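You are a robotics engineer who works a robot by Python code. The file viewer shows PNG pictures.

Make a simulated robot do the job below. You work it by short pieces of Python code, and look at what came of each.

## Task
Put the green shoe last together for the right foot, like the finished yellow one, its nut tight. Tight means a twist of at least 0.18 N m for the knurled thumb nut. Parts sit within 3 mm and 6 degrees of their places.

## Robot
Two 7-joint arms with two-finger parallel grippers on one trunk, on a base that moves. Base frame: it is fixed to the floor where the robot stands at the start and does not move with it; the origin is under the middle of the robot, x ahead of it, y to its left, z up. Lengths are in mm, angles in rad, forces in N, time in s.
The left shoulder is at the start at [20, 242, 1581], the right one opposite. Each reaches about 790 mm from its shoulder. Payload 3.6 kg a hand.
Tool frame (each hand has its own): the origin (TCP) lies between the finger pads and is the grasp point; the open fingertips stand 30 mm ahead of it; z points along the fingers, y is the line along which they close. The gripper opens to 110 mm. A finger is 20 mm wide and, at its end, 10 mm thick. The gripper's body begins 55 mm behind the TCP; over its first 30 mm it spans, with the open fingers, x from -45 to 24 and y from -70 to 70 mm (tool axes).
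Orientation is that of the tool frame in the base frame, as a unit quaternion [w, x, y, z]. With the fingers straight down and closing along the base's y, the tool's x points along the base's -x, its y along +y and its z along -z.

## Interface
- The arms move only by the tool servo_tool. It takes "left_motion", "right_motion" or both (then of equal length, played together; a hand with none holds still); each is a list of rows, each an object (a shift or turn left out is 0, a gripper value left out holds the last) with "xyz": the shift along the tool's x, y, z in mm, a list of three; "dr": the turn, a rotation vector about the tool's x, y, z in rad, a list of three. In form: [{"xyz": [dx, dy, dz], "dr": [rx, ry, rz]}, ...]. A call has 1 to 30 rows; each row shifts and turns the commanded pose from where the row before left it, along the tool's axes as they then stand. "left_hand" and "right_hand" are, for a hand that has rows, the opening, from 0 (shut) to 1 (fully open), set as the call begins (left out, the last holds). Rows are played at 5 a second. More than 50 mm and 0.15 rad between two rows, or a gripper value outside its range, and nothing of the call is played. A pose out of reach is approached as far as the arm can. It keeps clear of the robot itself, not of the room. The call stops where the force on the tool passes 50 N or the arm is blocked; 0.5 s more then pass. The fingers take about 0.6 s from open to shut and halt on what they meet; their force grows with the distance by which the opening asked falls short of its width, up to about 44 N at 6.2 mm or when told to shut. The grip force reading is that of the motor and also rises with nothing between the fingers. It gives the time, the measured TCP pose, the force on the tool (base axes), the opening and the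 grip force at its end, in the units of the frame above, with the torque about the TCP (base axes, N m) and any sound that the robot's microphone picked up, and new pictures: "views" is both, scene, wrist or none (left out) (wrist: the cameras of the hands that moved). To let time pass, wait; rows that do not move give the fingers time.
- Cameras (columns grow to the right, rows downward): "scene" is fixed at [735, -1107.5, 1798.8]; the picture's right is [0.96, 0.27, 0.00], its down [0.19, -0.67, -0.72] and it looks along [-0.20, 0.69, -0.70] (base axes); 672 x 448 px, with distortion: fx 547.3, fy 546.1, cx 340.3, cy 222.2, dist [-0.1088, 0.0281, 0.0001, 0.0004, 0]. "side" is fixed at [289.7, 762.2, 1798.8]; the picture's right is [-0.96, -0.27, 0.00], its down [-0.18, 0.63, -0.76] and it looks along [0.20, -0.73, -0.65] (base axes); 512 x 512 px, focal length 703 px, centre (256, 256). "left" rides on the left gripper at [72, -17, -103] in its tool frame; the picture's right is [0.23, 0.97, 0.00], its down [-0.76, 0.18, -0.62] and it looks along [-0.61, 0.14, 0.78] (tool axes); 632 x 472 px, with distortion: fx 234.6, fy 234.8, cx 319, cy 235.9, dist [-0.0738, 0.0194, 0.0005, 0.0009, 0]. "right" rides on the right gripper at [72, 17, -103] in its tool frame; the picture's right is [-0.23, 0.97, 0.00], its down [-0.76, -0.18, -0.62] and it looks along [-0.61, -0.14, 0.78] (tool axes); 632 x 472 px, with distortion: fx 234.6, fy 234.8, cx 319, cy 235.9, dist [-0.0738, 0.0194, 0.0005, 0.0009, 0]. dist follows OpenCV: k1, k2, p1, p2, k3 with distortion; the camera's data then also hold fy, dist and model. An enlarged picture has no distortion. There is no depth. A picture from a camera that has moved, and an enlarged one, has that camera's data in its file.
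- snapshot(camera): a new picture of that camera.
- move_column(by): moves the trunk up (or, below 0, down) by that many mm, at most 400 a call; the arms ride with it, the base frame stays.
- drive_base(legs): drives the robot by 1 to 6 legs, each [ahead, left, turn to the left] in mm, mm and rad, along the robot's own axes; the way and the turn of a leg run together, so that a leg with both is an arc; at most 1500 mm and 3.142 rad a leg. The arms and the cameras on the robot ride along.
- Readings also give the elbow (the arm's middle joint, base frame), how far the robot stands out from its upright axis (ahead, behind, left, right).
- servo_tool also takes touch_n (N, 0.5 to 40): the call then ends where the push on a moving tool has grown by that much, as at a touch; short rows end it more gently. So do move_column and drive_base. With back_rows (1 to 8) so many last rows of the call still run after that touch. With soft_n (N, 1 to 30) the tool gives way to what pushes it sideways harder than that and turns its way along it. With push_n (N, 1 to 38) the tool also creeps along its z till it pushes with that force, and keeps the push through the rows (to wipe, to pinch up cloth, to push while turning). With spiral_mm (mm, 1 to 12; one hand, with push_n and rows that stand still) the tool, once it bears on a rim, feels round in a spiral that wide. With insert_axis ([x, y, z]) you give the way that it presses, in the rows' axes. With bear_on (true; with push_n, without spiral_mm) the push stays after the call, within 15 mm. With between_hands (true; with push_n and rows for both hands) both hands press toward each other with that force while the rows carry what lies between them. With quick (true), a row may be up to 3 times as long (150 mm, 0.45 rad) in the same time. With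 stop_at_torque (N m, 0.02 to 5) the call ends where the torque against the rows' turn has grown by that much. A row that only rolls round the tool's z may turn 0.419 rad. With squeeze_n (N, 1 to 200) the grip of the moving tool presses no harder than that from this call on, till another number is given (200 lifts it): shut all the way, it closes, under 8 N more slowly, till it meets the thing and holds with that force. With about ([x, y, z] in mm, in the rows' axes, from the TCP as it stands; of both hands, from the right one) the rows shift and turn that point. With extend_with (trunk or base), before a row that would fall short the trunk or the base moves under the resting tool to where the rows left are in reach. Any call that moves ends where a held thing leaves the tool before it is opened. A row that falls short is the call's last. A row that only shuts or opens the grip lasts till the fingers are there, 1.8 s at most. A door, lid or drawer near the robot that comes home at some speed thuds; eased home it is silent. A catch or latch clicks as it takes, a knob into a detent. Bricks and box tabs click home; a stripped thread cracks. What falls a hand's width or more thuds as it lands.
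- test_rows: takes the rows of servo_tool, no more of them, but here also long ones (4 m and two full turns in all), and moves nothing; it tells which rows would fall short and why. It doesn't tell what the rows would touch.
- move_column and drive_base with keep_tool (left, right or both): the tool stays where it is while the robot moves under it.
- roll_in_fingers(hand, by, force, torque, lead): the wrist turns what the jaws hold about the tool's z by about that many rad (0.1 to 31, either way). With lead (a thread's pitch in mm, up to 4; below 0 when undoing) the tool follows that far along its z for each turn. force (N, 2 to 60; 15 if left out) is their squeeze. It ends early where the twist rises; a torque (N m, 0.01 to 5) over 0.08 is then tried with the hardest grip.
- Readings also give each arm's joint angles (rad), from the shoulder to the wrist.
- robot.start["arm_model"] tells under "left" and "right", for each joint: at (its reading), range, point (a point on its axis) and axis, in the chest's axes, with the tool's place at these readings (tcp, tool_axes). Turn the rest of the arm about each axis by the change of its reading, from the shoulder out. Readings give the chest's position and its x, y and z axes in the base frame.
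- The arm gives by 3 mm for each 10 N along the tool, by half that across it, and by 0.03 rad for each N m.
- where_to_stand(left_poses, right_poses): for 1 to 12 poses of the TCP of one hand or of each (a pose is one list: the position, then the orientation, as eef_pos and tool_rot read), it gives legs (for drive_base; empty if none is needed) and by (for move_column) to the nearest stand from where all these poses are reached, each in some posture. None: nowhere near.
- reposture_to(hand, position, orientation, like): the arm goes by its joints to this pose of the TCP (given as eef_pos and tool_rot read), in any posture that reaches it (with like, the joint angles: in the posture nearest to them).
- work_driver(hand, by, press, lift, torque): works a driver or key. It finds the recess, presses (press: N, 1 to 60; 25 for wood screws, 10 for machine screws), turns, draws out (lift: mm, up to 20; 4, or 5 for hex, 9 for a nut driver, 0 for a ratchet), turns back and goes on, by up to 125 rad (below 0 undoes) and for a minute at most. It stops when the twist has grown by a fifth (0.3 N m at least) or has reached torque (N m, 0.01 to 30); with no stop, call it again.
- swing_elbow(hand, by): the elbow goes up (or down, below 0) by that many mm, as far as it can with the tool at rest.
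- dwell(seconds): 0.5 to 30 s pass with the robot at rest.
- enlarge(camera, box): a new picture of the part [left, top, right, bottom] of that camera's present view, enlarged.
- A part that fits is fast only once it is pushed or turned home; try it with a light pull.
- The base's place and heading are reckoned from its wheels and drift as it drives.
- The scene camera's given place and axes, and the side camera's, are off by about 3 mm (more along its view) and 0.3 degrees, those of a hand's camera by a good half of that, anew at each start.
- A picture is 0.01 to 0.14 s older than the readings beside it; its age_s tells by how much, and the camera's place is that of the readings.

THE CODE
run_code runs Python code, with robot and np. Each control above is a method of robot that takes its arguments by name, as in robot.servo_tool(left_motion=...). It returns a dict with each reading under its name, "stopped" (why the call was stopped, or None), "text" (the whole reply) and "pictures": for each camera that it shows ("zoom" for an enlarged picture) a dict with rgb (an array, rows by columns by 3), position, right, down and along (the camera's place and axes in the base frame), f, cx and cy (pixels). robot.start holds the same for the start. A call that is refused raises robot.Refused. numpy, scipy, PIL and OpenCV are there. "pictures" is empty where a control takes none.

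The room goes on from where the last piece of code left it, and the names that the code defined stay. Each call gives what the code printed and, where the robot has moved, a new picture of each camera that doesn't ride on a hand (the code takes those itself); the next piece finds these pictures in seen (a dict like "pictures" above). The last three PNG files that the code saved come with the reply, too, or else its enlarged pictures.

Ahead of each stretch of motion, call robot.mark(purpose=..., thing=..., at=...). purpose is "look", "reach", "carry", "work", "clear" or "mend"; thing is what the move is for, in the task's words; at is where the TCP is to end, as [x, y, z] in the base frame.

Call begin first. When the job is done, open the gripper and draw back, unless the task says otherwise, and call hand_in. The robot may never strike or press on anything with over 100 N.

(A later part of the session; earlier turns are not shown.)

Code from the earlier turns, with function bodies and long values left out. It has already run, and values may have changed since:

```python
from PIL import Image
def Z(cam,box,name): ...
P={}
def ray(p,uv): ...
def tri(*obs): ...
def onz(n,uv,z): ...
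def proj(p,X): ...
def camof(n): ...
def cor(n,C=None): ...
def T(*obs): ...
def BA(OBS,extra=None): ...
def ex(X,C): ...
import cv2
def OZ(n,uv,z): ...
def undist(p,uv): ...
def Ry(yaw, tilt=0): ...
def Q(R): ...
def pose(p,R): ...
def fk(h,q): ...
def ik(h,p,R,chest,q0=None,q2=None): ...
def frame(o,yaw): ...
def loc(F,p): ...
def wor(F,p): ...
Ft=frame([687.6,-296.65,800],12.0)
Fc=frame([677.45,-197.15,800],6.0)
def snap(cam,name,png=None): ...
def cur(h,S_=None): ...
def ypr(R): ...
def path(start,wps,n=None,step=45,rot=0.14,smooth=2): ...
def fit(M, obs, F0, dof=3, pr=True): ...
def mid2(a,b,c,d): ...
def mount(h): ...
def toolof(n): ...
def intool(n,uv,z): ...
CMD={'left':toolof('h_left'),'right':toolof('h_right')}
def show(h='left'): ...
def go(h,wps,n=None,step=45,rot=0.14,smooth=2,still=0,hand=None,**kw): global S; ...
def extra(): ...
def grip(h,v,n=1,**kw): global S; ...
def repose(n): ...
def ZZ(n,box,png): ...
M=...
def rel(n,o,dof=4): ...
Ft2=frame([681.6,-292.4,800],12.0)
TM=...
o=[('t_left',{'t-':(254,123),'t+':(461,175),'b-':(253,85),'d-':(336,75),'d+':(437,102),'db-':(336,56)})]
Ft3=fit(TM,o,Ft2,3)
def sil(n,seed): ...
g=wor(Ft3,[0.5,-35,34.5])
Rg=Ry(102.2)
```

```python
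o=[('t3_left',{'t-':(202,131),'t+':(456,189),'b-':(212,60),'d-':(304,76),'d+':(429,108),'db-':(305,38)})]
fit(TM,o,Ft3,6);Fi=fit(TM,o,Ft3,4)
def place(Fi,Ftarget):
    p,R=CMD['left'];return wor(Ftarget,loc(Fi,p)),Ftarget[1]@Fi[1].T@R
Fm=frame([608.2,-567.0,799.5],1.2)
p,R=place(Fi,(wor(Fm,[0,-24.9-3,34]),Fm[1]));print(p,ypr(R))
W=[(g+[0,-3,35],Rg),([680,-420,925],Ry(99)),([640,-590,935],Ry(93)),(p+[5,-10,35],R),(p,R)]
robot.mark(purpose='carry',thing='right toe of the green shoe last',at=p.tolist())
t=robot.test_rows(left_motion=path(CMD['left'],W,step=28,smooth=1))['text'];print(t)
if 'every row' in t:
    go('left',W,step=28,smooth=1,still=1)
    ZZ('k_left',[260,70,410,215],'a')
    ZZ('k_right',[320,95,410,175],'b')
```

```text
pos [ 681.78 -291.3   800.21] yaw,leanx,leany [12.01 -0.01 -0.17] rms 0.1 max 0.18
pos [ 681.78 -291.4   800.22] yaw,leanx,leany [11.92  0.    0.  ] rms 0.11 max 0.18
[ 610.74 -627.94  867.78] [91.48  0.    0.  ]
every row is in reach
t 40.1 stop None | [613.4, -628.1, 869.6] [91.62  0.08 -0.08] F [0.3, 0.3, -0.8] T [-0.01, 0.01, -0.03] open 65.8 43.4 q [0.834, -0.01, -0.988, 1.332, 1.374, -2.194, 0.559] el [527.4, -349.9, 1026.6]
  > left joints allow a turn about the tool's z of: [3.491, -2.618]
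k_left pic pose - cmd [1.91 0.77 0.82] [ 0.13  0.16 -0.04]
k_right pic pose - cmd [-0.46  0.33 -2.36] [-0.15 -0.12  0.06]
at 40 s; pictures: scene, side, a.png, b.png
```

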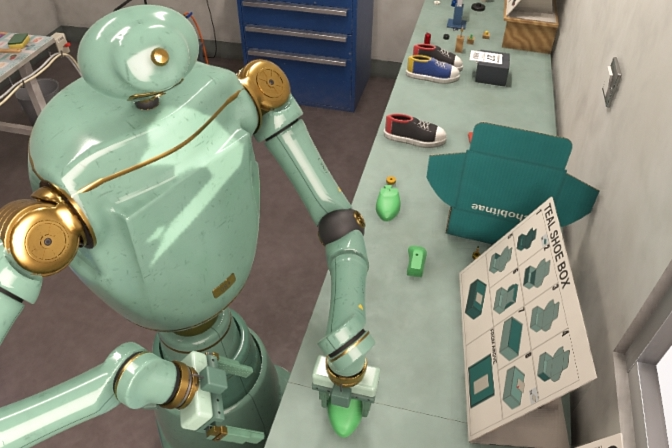

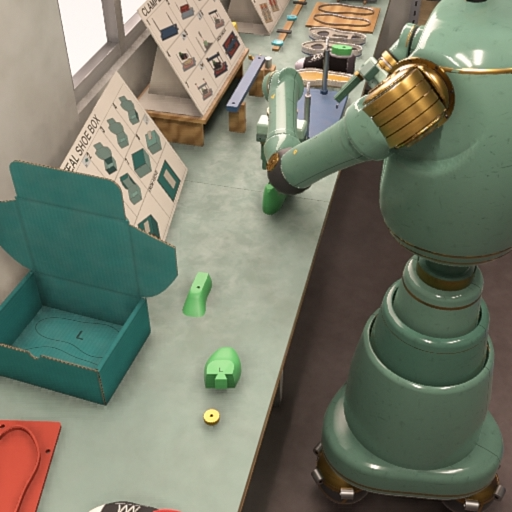

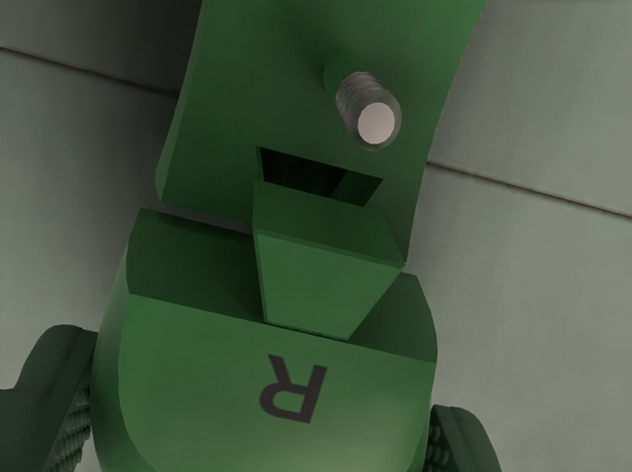

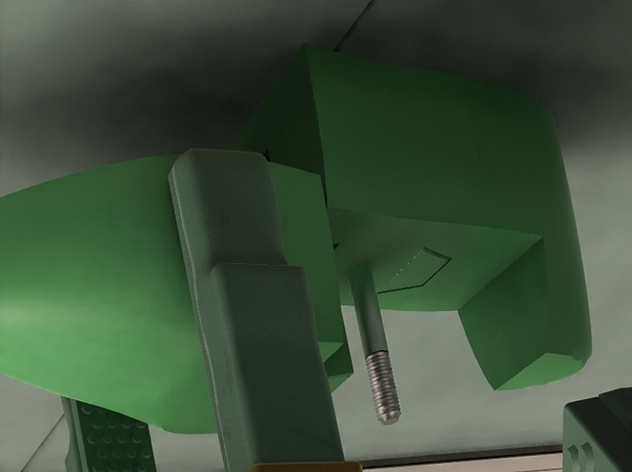

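```python
FL=fit(M,[('k_left',{'stud':(376,123),'B-':(162,200),'B+':(407,265),'Bi-':(256,145),'Bi+':(384,179)})],Fm,4)
o=[('k_left',{'t-':(129,293),'t+':(437,363),'b-':(141,207),'d-':(254,228),'d+':(405,266),'db-':(255,181)})]
fit(TM,o,FL,6);Fi=fit(TM,o,FL,4)
print(loc(FL,Fi[0]),ypr(FL[1].T@Fi[1]))
cL,_=rel('k_left',{'stud':(376,123),'B-':(162,200),'B+':(407,265),'Bi-':(256,145),'Bi+':(384,179)})
M['hi-']=[-18.3,44.85,39.7];M['ht-']=[-10.86,44.85,68];M['ht+']=[10.07,44.85,68]
cR,_=rel('k_right',{'b-':(304,42),'B-':(327,207),'hi-':(543,236),'ht-':(546,352),'ht+':(496,391)})
for o in([(cL,(141,207)),(cR,(320,176))],[(cL,(254,228)),(cR,(346,343))]):print(*tri(*o))
```

```text
pos [ 608.35 -566.94  798.95] yaw,leanx,leany [0.88 0.   0.  ] rms 0.14 max 0.23
pos [ 608.94 -595.08  833.03] yaw,leanx,leany [ 1.17  0.08 -0.15] rms 0.1 max 0.22
pos [ 608.97 -595.14  833.12] yaw,leanx,leany [1.12 0.   0.  ] rms 0.11 max 0.19
[  0.19 -28.2   34.17] [0.24 0.   0.  ]
pos [ 608.35 -566.94  798.95] yaw,leanx,leany [0.88 0.   0.  ] rms 0.14 max 0.23
pos [ 611.09 -567.27  802.02] yaw,leanx,leany [1.13 0.   0.  ] rms 0.14 max 0.25
[-28.54 -27.94  34.61] [0.1 0.1]
[-10.44 -17.31  66.67] [0.86 0.86]
at 40 s; pictures: none, as the robot has not moved
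```

```python
p=CMD['left'][0]+Fm[1]@np.array([-0.25,3.1,-3.0]);R=Ry(91.35)
robot.mark(purpose='carry',thing='right toe of the green shoe last',at=p.tolist())
go('left',[(p,R)],n=2,smooth=0,still=1)
ZZ('k_left',[260,70,410,215],'a')
ZZ('k_right',[320,95,410,175],'b')
```

```text
t 40.7 stop None | [612.1, -624.1, 865.8] [91.62  0.16 -0.16] F [0.2, 0.1, -1.2] T [0.01, 0.03, -0.06] open 65.8 44.0 q [0.827, -0.003, -0.99, 1.335, 1.367, -2.185, 0.553] el [528.0, -351.0, 1026.0]
  > left joints allow a turn about the tool's z of: [3.491, -2.618]
k_left pic pose - cmd [1.94 0.73 1.53] [ 0.29  0.09 -0.07]
k_right pic pose - cmd [-0.47  0.43 -2.39] [-0.15 -0.12  0.05]
at 41 s; pictures: scene, side, a.png, b.png
```

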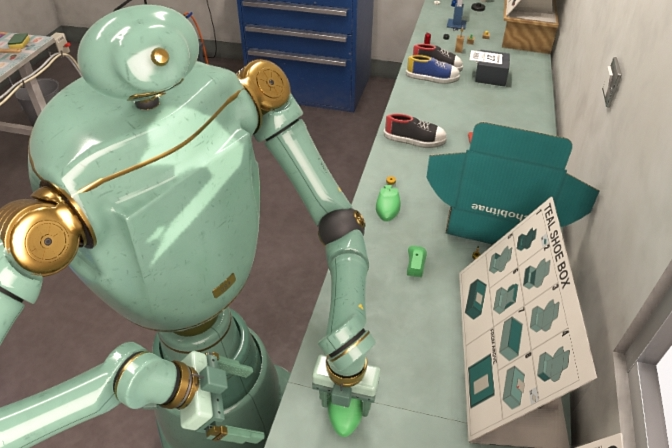

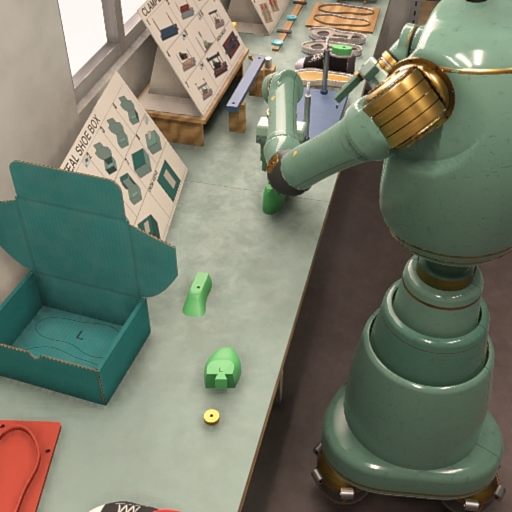

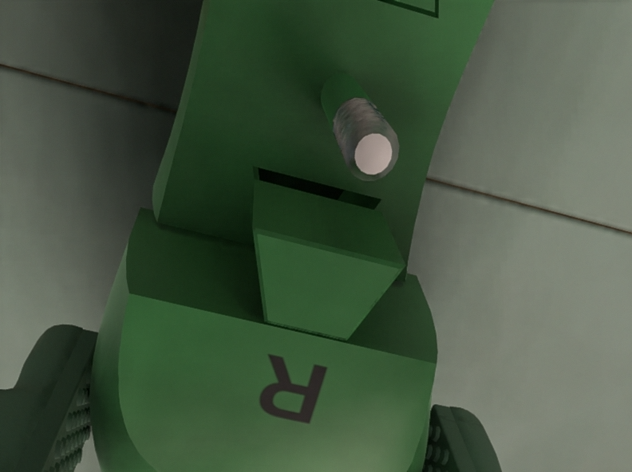

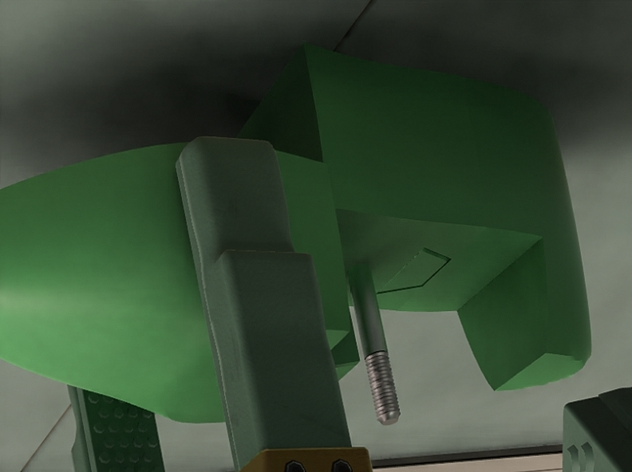

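```python
FL=fit(M,[('k_left',{'stud':(373,154),'B-':(158,221),'B+':(404,286),'Bi-':(253,166),'Bi+':(381,200),'Ai+':(438,17)})],Fm,4)
o=[('k_left',{'t-':(129,293),'t+':(437,363),'b-':(141,207),'d-':(254,228),'d+':(405,266),'db-':(255,181)})]
Fi=fit(TM,o,FL,4);e=loc(FL,Fi[0]);print(e,ypr(FL[1].T@Fi[1]))
if abs(e[0])<0.8 and abs(e[1]+24.9)<0.6:
    p=CMD['left'][0]+[-e[0],0.1,-1];R=CMD['left'][1]
    robot.mark(purpose='work',thing='right toe of the green shoe last',at=(p+[0,0,-31]).tolist())
    go('left',[(p,R),(p+[0,0,-31.5],R)],step=2.5,smooth=0,touch_n=4,still=2)
    ZZ('k_left',[260,70,410,215],'a')
    ZZ('k_right',[280,70,420,185],'b')
```

```text
pos [ 608.13 -566.32  799.44] yaw,leanx,leany [0.87 0.   0.  ] rms 0.18 max 0.41
pos [ 608.73 -592.04  830.12] yaw,leanx,leany [0.99 0.   0.  ] rms 0.11 max 0.19
[  0.21 -25.73  30.68] [0.12 0.   0.  ]
at 41 s; pictures: none, as the robot has not moved
```

```python
ob={'stud':(373,154),'B-':(158,221),'B+':(404,286),'Bi-':(253,166),'Bi+':(381,200),'Ai+':(438,17)}
for d,oo in[(6,ob),(4,ob),(4,{k:v for k,v in ob.items() if k!='Ai+'})]:
    cL,FL=rel('k_left',oo,d);print(loc(FL,Fi[0]),*tri((cL,(141,207)),(cR,(322,162))),[onz(cL,uv,39.7)[:2] for k,uv in ob.items() if k!='stud'],onz(cL,(255,181),44.5))
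ZZ('k2_right',[348,112,388,148],'b')
im=P['k2_right']['rgb'].astype(float);Image.fromarray(np.clip(im*2.2,0,255).astype(np.uint8)).save('b.png')
ZZ('k2_left',[280,110,370,170],'a')
im=P['k2_left']['rgb'].astype(float);Image.fromarray(np.clip(im*2.2,0,255).astype(np.uint8)).save('a.png')
```

```text
pos [ 608.31 -566.41  799.42] yaw,leanx,leany [ 0.85 -0.23  0.11] rms 0.17 max 0.35
[  0.15 -25.7   30.64] [-28.35 -25.91  30.54] [0.33 0.33] [array([-24.58, -24.62]), array([ 19.57, -25.16]), array([-10.92, -12.62]), array([ 10.85, -12.59]), array([10.64, 12.77])] [-10.28 -13.68  44.5 ]
pos [ 608.13 -566.32  799.44] yaw,leanx,leany [0.87 0.   0.  ] rms 0.18 max 0.41
[  0.21 -25.73  30.68] [-28.3  -25.9   30.52] [0.31 0.31] [array([-24.56, -24.6 ]), array([ 19.62, -25.21]), array([-10.9 , -12.62]), array([ 10.88, -12.62]), array([10.67, 12.75])] [-10.28 -13.67  44.5 ]
pos [ 608.32 -566.46  799.01] yaw,leanx,leany [0.56 0.   0.  ] rms 0.15 max 0.32
[  0.16 -25.59  31.1 ] [-28.39 -26.    30.6 ] [0.29 0.29] [array([-24.64, -24.72]), array([ 19.69, -25.09]), array([-11.  , -12.63]), array([ 10.85, -12.5 ]), array([10.5 , 12.95])] [-10.37 -13.68  44.5 ]
k2_right pic pose - cmd [-0.47  0.43 -2.39] [-0.15 -0.12  0.05]
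k2_left pic pose - cmd [1.94 0.73 1.53] [ 0.29  0.09 -0.07]
at 41 s; pictures: b.png, a.png
```

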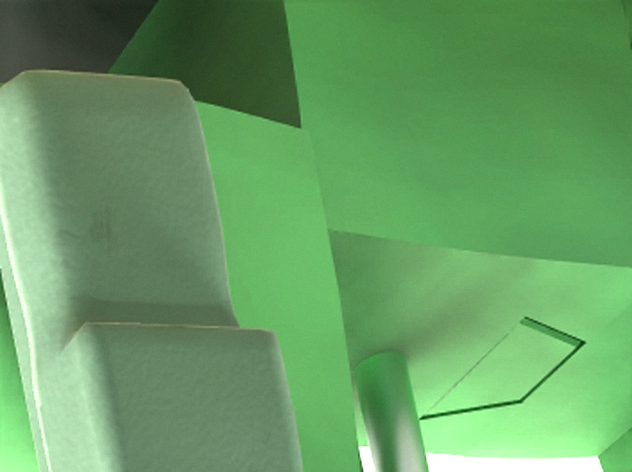

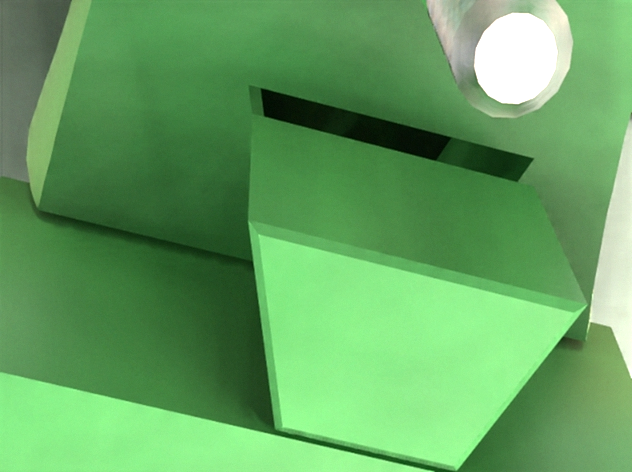

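```python
p=CMD['left'][0]+[-0.2,0.9,-1];R=CMD['left'][1]
robot.mark(purpose='work',thing='right toe of the green shoe last',at=(p+[0,0,-31]).tolist())
go('left',[(p,R),(p+[0,0,-31],R)],step=2.0,smooth=0,touch_n=4,still=2)
ZZ('k_left',[240,70,430,235],'a')
ZZ('k_right',[280,70,420,185],'b')
```

```text
t 44.7 stop None | [613.5, -623.9, 836.5] [91.62  0.16 -0.16] F [1.0, 0.0, 0.2] T [-0.04, 0.0, 0.0] open 65.4 44.0 q [0.799, -0.009, -1.012, 1.26, 1.267, -2.051, 0.45] el [519.8, -348.1, 1019.8]
  > left joints allow a turn about the tool's z of: [3.491, -2.618]
k_left pic pose - cmd [3.03 0.91 1.54] [ 0.34  0.11 -0.15]
k_right pic pose - cmd [-0.46  0.33 -2.38] [-0.15 -0.12  0.05]
at 45 s; pictures: scene, side, a.png, b.png
```

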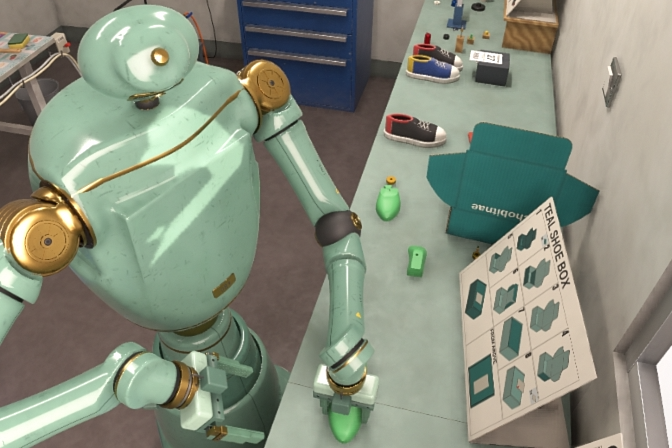

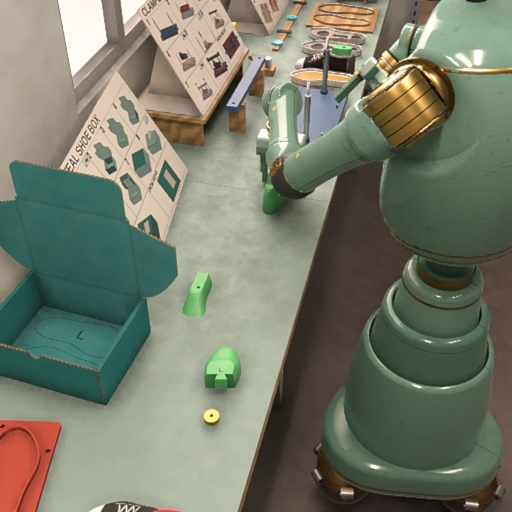

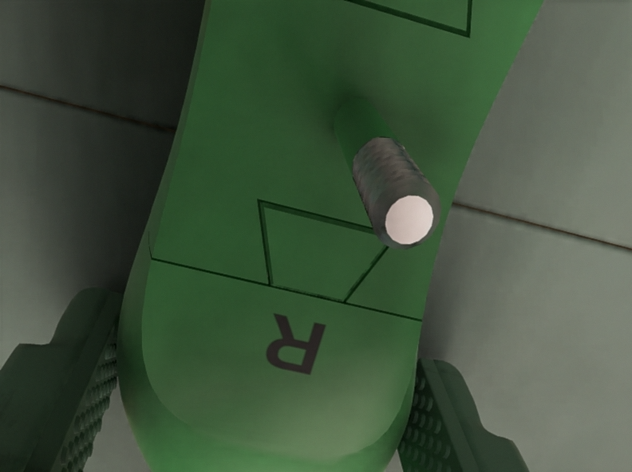

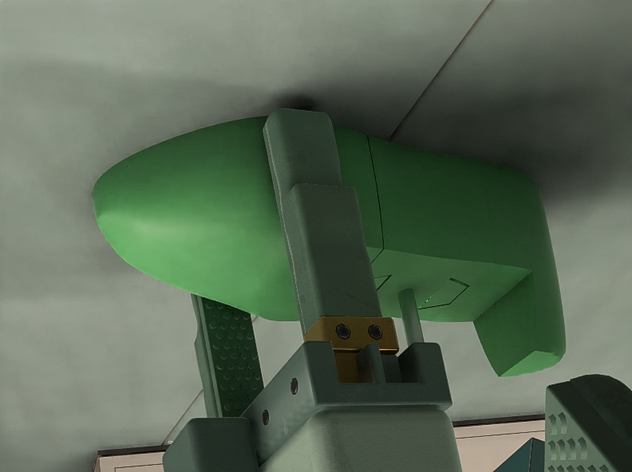

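```python
q=np.array([loc(Fc,OZ('cap_scene',uv,800.5)) for uv in sil('cap_scene',(320,220))])
for y in range(-40,20,5):
    s=q[abs(q[:,1]-y)<1];print(y,s[:,0].min().round(1),s[:,0].max().round(1))
p,R=CMD['left']
robot.mark(purpose='work',thing='right toe of the green shoe last',at=(p+[0,0,-2]).tolist())
go('left',[(p+[0,0,-2],R)],n=2,smooth=0)
robot.mark(purpose='clear',thing='right toe of the green shoe last',at=(p+[0,0,50]).tolist())
grip('left',0.78)
go('left',[(p+[0,0,48],R)],n=2,smooth=0)
Fc2=frame([677.45-5.5,-197.15+5.5,800],6.0)
g=wor(Fc2,[1.5,-22,35+52])
robot.mark(purpose='reach',thing='top piece of the green shoe last',at=g.tolist())
W=[([622,-600,932],R),([660,-480,935],R),([672,-300,920],Ry(93)),(g+[0,-10,18],Ry(93)),(g,Ry(93))]
t=robot.test_rows(left_motion=path(CMD['left'],W,step=40,smooth=1))['text'];print(t)
if 'every row' in t:
    go('left',W,hand=0.6,step=40,smooth=1,still=1)
    ZZ('c_left',[240,35,420,210],'a')
    ZZ('k_right',[280,70,420,185],'b')
    ZZ('k_scene',[310,340,390,445],'c')
```

```text
-40 -18.8 18.8
-35 -19.1 19.6
-30 -19.1 20.0
-25 -18.9 20.3
-20 -18.4 20.6
-15 -18.0 20.8
-10 -17.5 21.0
-5 -17.1 21.3
0 -16.9 21.7
5 -17.1 22.1
10 -17.5 22.7
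15 -18.1 23.4
t 45.3 stop None | [613.6, -623.5, 836.4] [91.62  0.08 -0.24] F [1.8, -0.2, 6.2] T [0.04, 0.15, -0.01] open 65.4 44.1 q [0.799, -0.007, -1.011, 1.26, 1.267, -2.047, 0.447] el [518.6, -347.9, 1020.5]
  > left joints allow a turn about the tool's z of: [3.491, -2.618]
t 46.3 stop None | [614.0, -624.0, 836.1] [91.62  0.16 -0.16] F [0.3, -0.8, 0.1] T [0.01, 0.0, -0.03] open 85.9 0.0 q [0.801, -0.01, -1.012, 1.255, 1.265, -2.047, 0.447] el [519.9, -351.3, 1022.6]
  > left joints allow a turn about the tool's z of: [3.491, -2.618]
t 47.2 stop None | [610.2, -622.2, 880.9] [91.62  0.16 -0.16] F [-0.2, -0.3, -0.6] T [0.0, -0.03, 0.03] open 85.9 0.1 q [0.834, 0.007, -0.981, 1.389, 1.428, -2.26, 0.621] el [531.0, -348.2, 1028.7]
  > left joints allow a turn about the tool's z of: [3.491, -2.443]
every row is in reach
t 50.2 stop None | [675.4, -213.2, 886.9] [93.08  0.09 -0.24] F [-0.2, 0.6, 0.4] T [-0.01, -0.02, 0.03] open 65.8 0.1 q [0.202, 1.031, -0.318, 1.937, 1.637, -1.944, -0.058] el [459.9, -15.8, 1087.3]
  > left joints allow a turn about the tool's z of: [2.967, -2.967]
c_left pic pose - cmd [ 0.11 -1.29  0.95] [-0.    0.03 -0.19]
k_right pic pose - cmd [-0.46  0.32 -2.48] [-0.16 -0.12  0.06]
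at 50 s; pictures: scene, side, a.png, b.png, c.png
```

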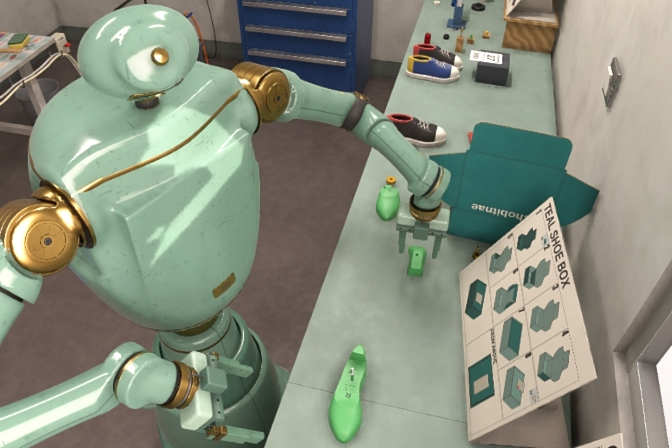

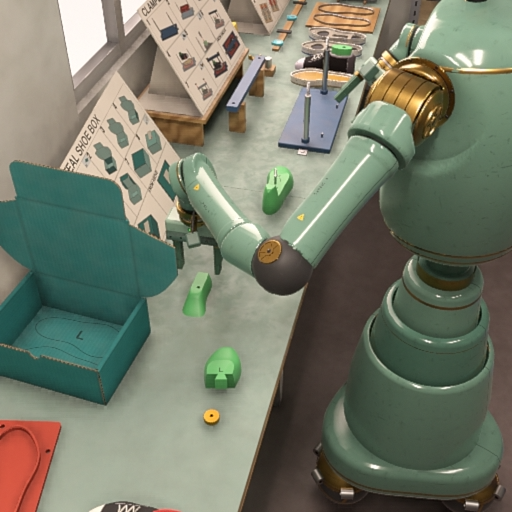

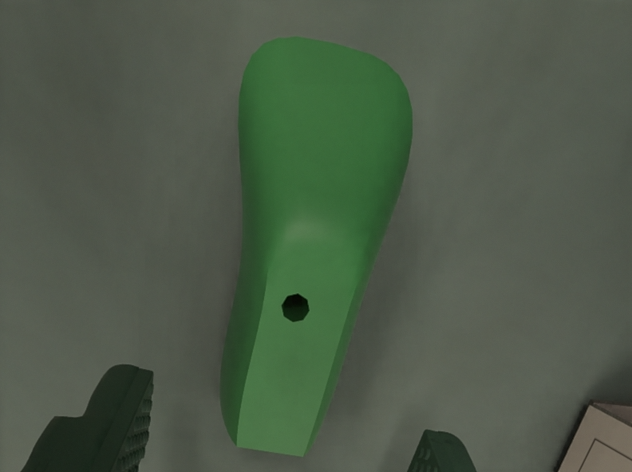

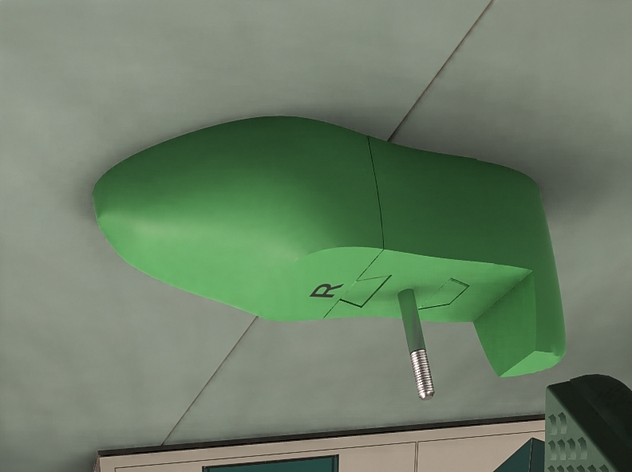

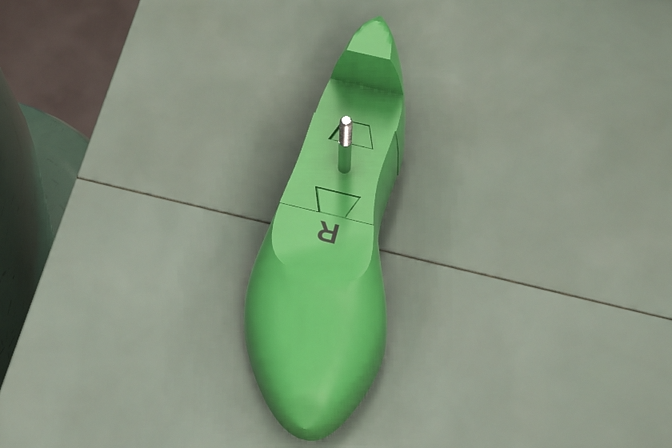

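```python
P['asm_right']=P['k_right'];P['asm_scene']=P['k_scene']
CM={'h':[0,0,28],'t-':[-10.3,-44.8,28],'t+':[10.7,-44.8,28],'b-':[-18.1,-44.8,0],'b+':[18.15,-44.8,0]}
o=[('c_left',{'h':(295.5,307.5),'t-':(237,447),'t+':(304,457)})]
Fc3=fit(CM,o,frame(Fc2[0]-[0,0,0.3],6),3)
g=wor(Fc3,[1.4,-16,33]);Rg=Ry(92.3);print(g)
robot.mark(purpose='reach',thing='top piece of the green shoe last',at=g.tolist())
go('left',[(g+[0,0,28],Rg),(g,Rg)],step=19,smooth=0)
ZZ('c2_left',[215,60,425,300],'a')
```

```text
pos [ 672.21 -190.56  799.7 ] yaw,leanx,leany [6.42 0.   0.  ] rms 0.12 max 0.17
[ 675.39 -206.31  832.7 ]
t 51.2 stop None | [677.7, -205.9, 832.2] [92.59  0.   -0.16] F [0.5, 0.2, -0.1] T [0.0, 0.01, 0.02] open 65.8 0.1 q [0.136, 0.925, -0.298, 1.81, 1.47, -1.84, -0.223] el [450.8, -33.7, 1054.3]
  > left joints allow a turn about the tool's z of: [2.793, -4.189]
c2_left pic pose - cmd [ 2.98  0.73 -1.32] [ 0.25  0.02 -0.22]
at 51 s; pictures: scene, side, a.png
```

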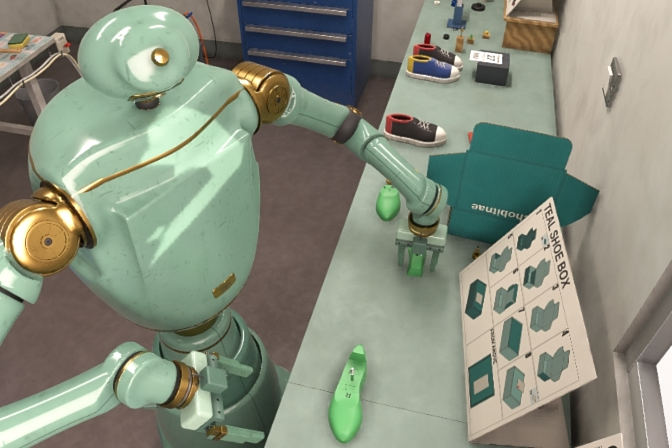

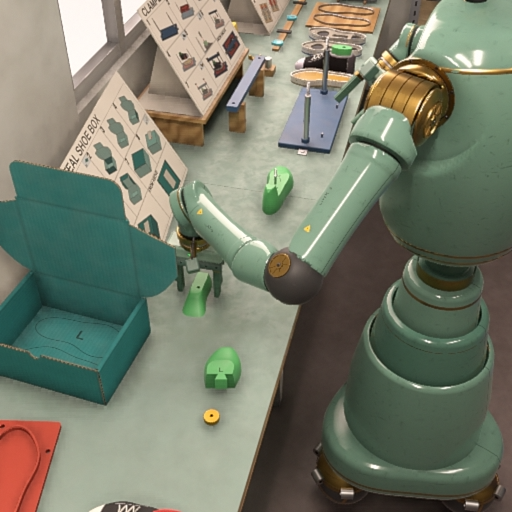

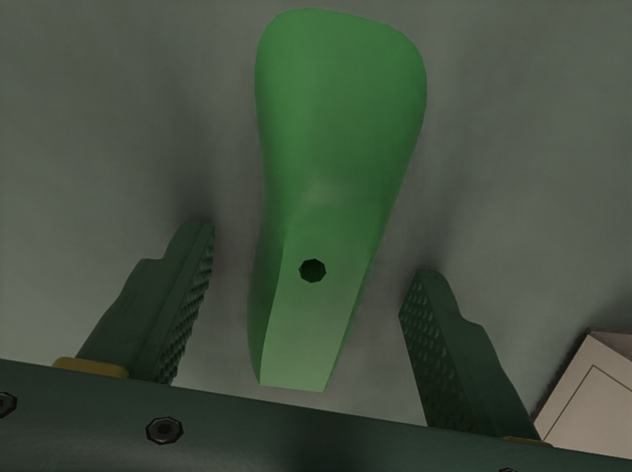

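```python
grip('left',0.0,squeeze_n=28)
ZZ('c3_left',[215,60,425,300],'a')
ZZ('c3_scene',[392,236,442,284],'b')
```

```text
t 52.8 stop None | [678.0, -205.5, 831.9] [92.59 -0.16 -0.17] F [-0.1, -0.2, 0.1] T [0.0, 0.02, -0.02] open 37.8 25.6 q [0.138, 0.925, -0.3, 1.806, 1.471, -1.838, -0.225] el [450.8, -33.7, 1054.3]
  > left joints allow a turn about the tool's z of: [2.793, -4.189]
c3_left pic pose - cmd [ 1.7   1.82 -1.14] [ 0.19 -0.1  -0.16]
at 53 s; pictures: scene, side, a.png, b.png
```

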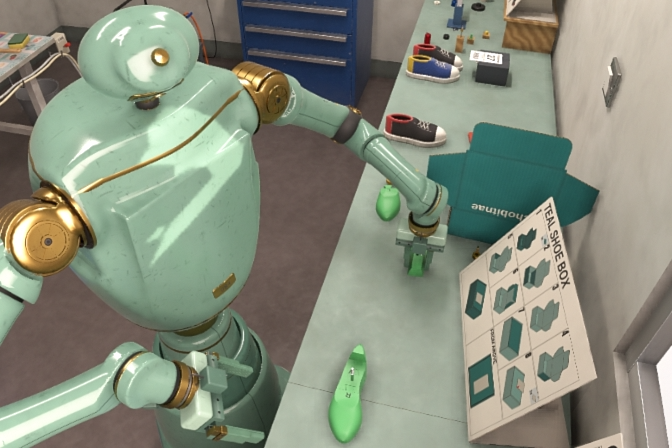

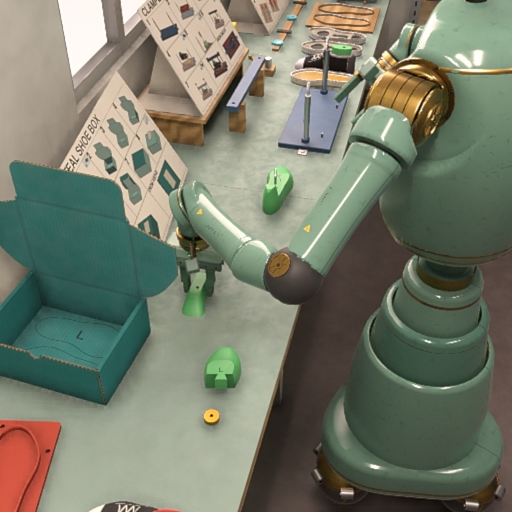

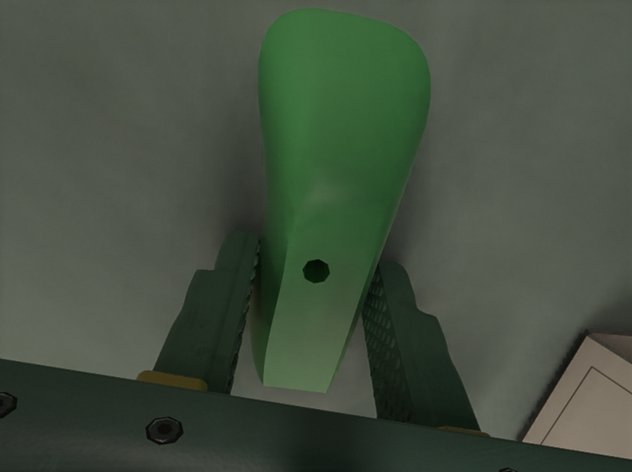

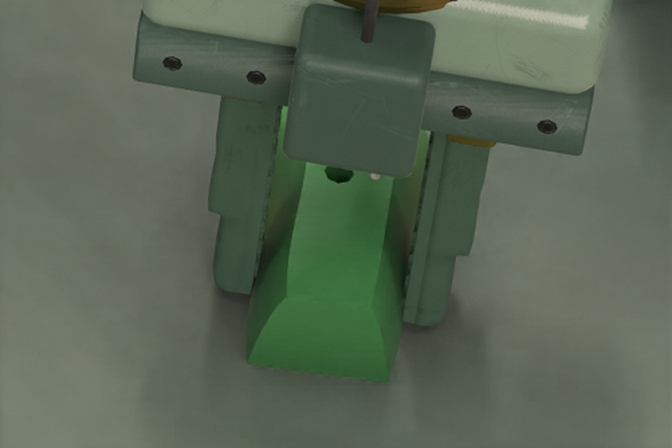

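```python
o=[('c3_left',{'h':(316,271),'t-':(264,386),'t+':(328,392)})]
fit(CM,o,Fc3,4);Fi=fit(CM,o,Fc3,3)
Fm=frame([608.3,-566.7,799.5],1.1)
p,R=place(Fi,frame(wor(Fm,[0,-0.3,88]),181.1));print(p,ypr(R))
y1=ypr(R)[0]
W=[(g+[0,-5,35],Rg),([672,-270,900],Ry(72)),([655,-400,935],Ry(10)),([625,-510,945],Ry(-58)),(p+[0,0,15],R),(p,R)]
rows=path(CMD['left'],W,step=30,rot=0.135,smooth=1);print(len(rows))
t=robot.test_rows(left_motion=rows)['text'];print(t)
if 'every row' in t:
    robot.mark(purpose='carry',thing='top piece of the green shoe last',at=p.tolist())
    go('left',W,step=30,rot=0.135,smooth=1,still=1)
    ZZ('k_left',[215,40,425,300],'a')
    ZZ('k_right',[320,105,440,210],'b')
    ZZ('k_scene',[318,335,388,415],'c')
```

```text
pos [ 672.16 -190.83  801.11] yaw,leanx,leany [6.91 0.   0.  ] rms 0.17 max 0.26
pos [ 672.42 -191.89  799.7 ] yaw,leanx,leany [6.89 0.   0.  ] rms 0.25 max 0.41
[ 606.81 -552.36  920.5 ] [-93.49   0.     0.  ]
26
every row is in reach
t 58.4 stop None | [609.1, -551.9, 920.7] [-93.32  -0.25  -0.07] F [0.4, 0.0, -0.6] T [0.04, -0.01, 0.0] open 37.8 25.7 q [0.866, 0.253, -1.016, 1.728, 1.747, -2.433, -2.367] el [559.7, -277.5, 1038.9]
  > left joints allow a turn about the tool's z of: [0.698, -5.411]
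k_left pic pose - cmd [2.34 0.12 1.27] [ 0.14 -0.19 -0.06]
k_right pic pose - cmd [-0.47  0.53 -2.38] [-0.14 -0.12  0.05]
at 58 s; pictures: scene, side, a.png, b.png, c.png
```

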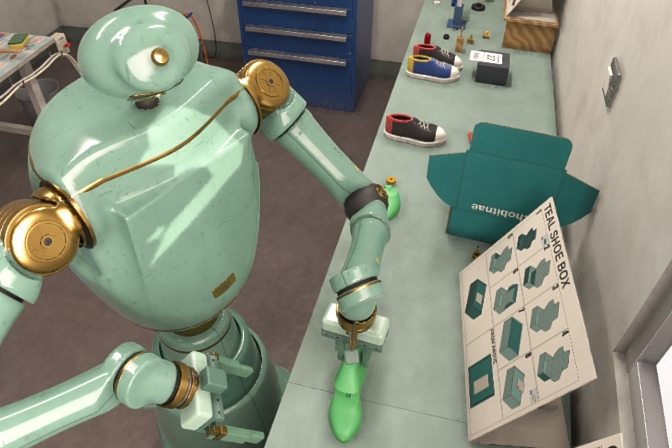

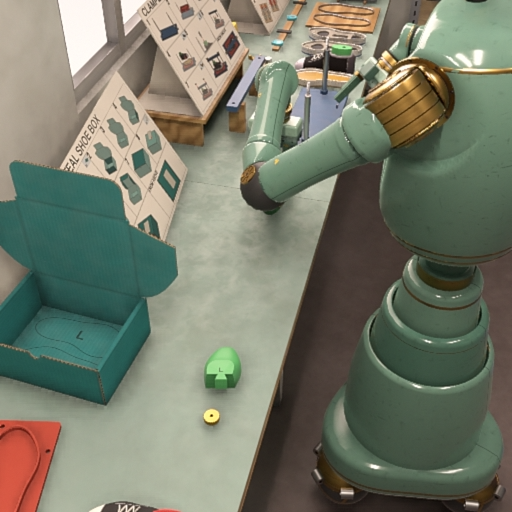

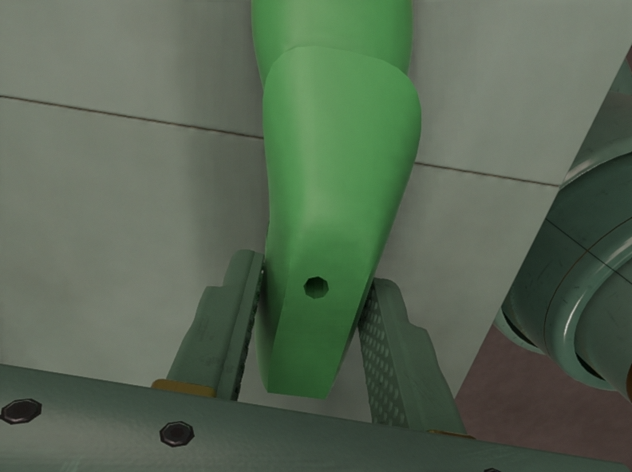

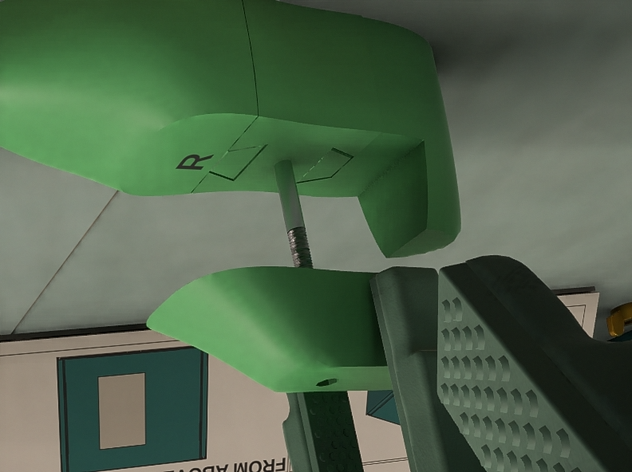

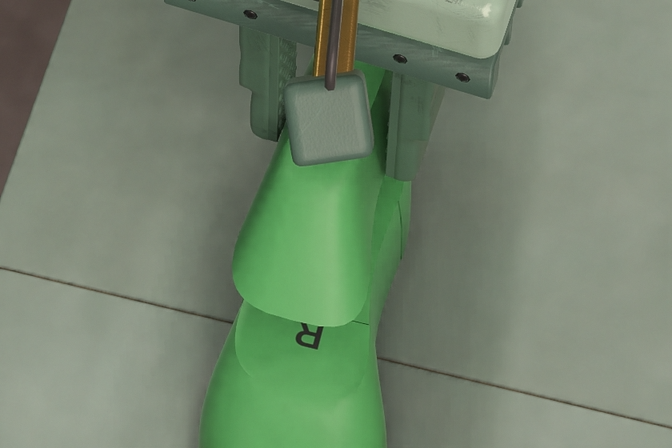

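```python
ZZ('k2_right',[352,133,408,198],'a')
im=P['k2_right']['rgb'].astype(float);Image.fromarray(np.clip(im*1.6,0,255).astype(np.uint8)).save('a.png')
cR0,FR=rel('asm_right',{'B-':(384,248),'b-':(368,136),'B+':(324,317),'Bi-':(391,275),'Bi+':(361,307),'hi-':(532,269),'ht-':(534,350),'ht+':(499,377)})
cS0,FS=rel('asm_scene',{'stud':(346,120),'B-':(279,202),'B+':(374,225),'Bi-':(315,186),'Bi+':(361,197),'Ai+':(373,149),'Ai-':(328,139)},3)
def inF(n,F):
    c=cor(n);c.update(position=loc(F,c['position']),right=c['right']@F[1],down=c['down']@F[1],along=c['along']@F[1]);return c
cR=inF('k_right',FR);cS=inF('k_scene',FS)
def perp(c,uv):
    o,d=ray(c,uv);n=np.array([-d[1],d[0]]);n/=np.linalg.norm(n);t=-(o[:2]@d[:2])/(d[:2]@d[:2]);return n,round(o[:2]@n,2),round(o[2]+t*d[2],1)
print('hole',perp(cR,(326,382)),'stud',perp(cR,(303,264)),perp(cR,(284,166)),perp(cR0,(427,395)))
out=np.array([loc(Fc3,OZ('c_left',uv,800.2)) for uv in sil('c_left',(320,150))]);out=out[out[:,1]>15]
im=cv2.resize(P['k_scene']['rgb'],None,fx=3,fy=3,interpolation=cv2.INTER_CUBIC)
for u in proj(cS,wor(frame([0,0,88.5],180),out))[::4]:cv2.circle(im,(int(u[0]*3+1),int(u[1]*3+1)),1,(255,0,0),-1)
Image.fromarray(im[400:1100,600:1300]).save('b.png')
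```

```text
k2_right pic pose - cmd [-0.47  0.53 -2.38] [-0.14 -0.12  0.05]
pos [ 612.19 -565.73  801.  ] yaw,leanx,leany [0.87 0.   0.  ] rms 0.25 max 0.44
pos [ 614.46 -572.02  799.5 ] yaw,leanx,leany [1.3 0.  0. ] rms 0.22 max 0.46
hole (array([-0.62,  0.78]), np.float64(-0.36), np.float64(117.3)) stud (array([-0.63,  0.78]), np.float64(0.06), np.float64(75.9)) (array([-0.63,  0.78]), np.float64(0.45), np.float64(40.6)) (array([-0.63,  0.78]), np.float64(0.36), np.float64(81.0))
at 58 s; pictures: a.png, b.png
```

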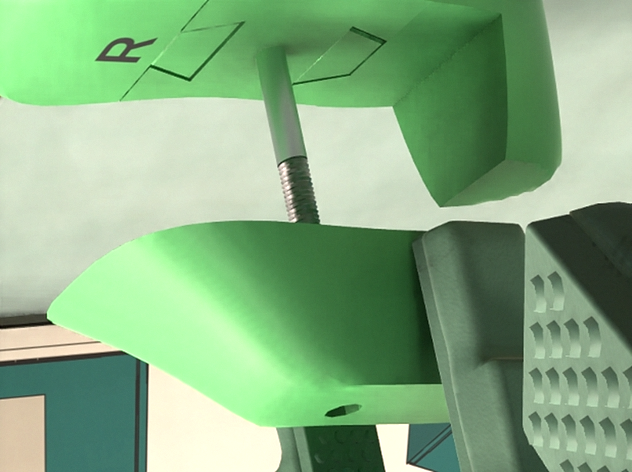

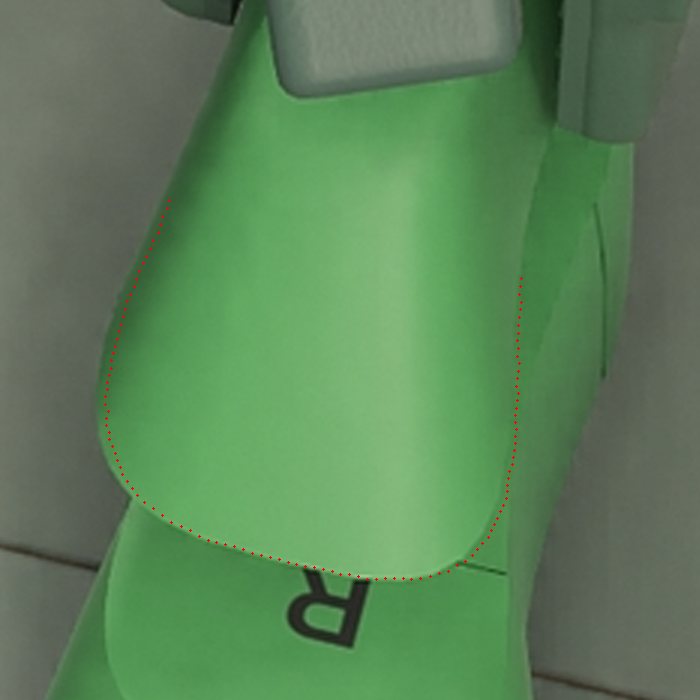

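```python
p=CMD['left'][0]+[0.3,0.6,-2];R=Ry(-93.1)
robot.mark(purpose='work',thing='top piece of the green shoe last',at=(p+[0,0,-47]).tolist())
go('left',[(p,R),(p+[0,0,-17],R)],step=2.0,smooth=0,touch_n=3,still=1)
ZZ('k_left',[250,130,390,290],'a')
ZZ('k_right',[352,120,412,190],'b')
ZZ('k_scene',[318,335,388,415],'c')
```

```text
t 61.0 stop None | [608.2, -550.6, 903.0] [-93.24  -0.17  -0.16] F [-0.3, 0.9, -0.9] T [0.04, 0.0, -0.02] open 37.8 26.1 q [0.808, 0.239, -0.984, 1.702, 1.658, -2.405, -2.435] el [546.5, -276.4, 1025.9]
  > left joints allow a turn about the tool's z of: [0.524, -5.411]
k_left pic pose - cmd [3.67 0.95 1.07] [-0.04 -0.13 -0.12]
k_right pic pose - cmd [-0.46  0.43 -2.37] [-0.14 -0.12  0.05]
at 61 s; pictures: scene, side, a.png, b.png, c.png
```

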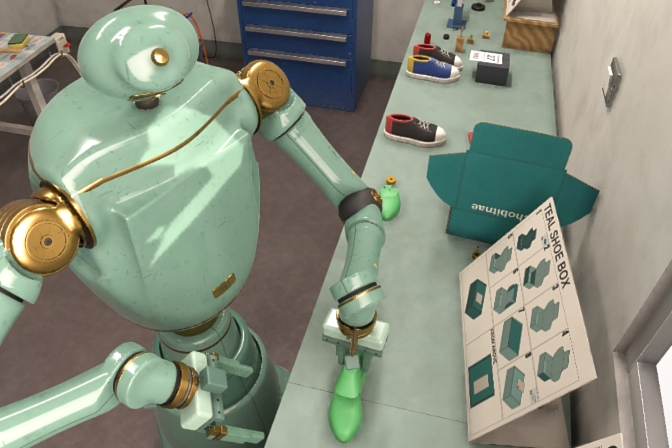

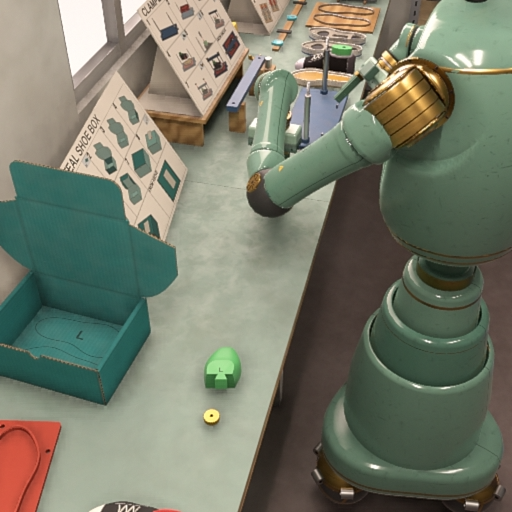

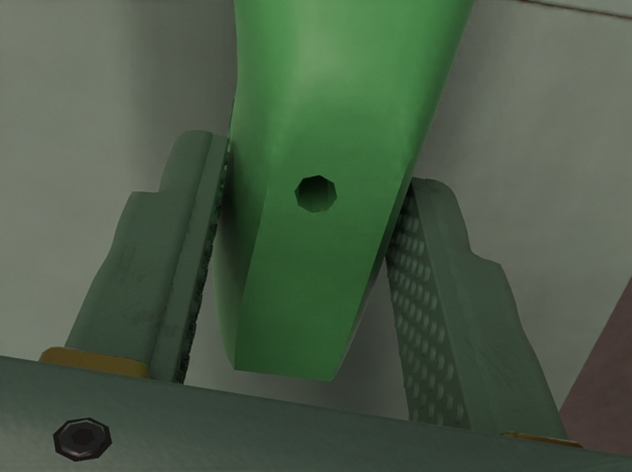

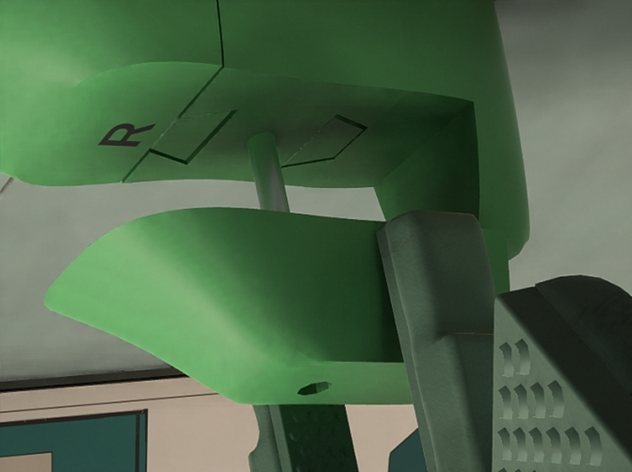

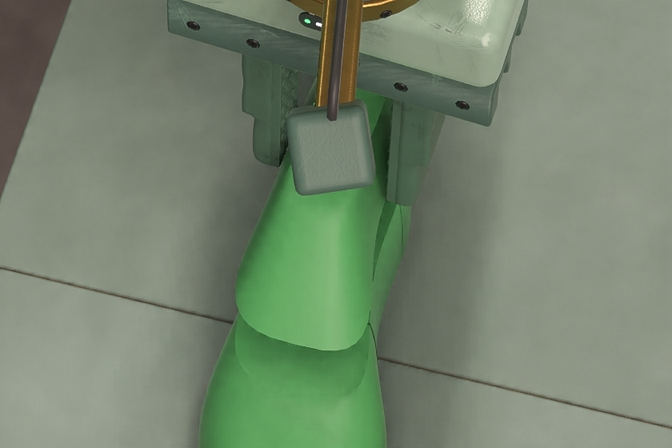

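```python
p,R=CMD['left']
go('left',[(p+[0,0,-30.5],R)],step=2.0,smooth=0,touch_n=3,still=2)
ZZ('k_left',[215,40,425,300],'a')
ZZ('k_right',[320,90,420,180],'b')
ZZ('k_scene',[318,335,388,415],'c')
```

```text
t 62.7 stop stopped in row 6 (left hand): the force on the tool changed by as much as was asked; the commanded pose now lies on the row's line, as far along as the tool got | [608.4, -551.1, 896.3] [-93.24  -0.17  -0.16] F [-0.1, 0.9, -1.8] T [-0.03, 0.0, 0.0] open 37.5 25.7 q [0.794, 0.236, -0.981, 1.689, 1.625, -2.384, -2.464] el [543.8, -276.0, 1021.3]
  > left joints allow a turn about the tool's z of: [0.524, -5.411]
  > stopped in row 6 (left hand): the force on the tool changed by as much as was asked; the commanded pose now lies on the row's line, as far along as the tool got
k_left pic pose - cmd [1.64 0.09 0.15] [-0.02  0.04  0.02]
k_right pic pose - cmd [-0.47  0.54 -2.37] [-0.15 -0.12  0.06]
at 63 s; pictures: scene, side, a.png, b.png, c.png
```

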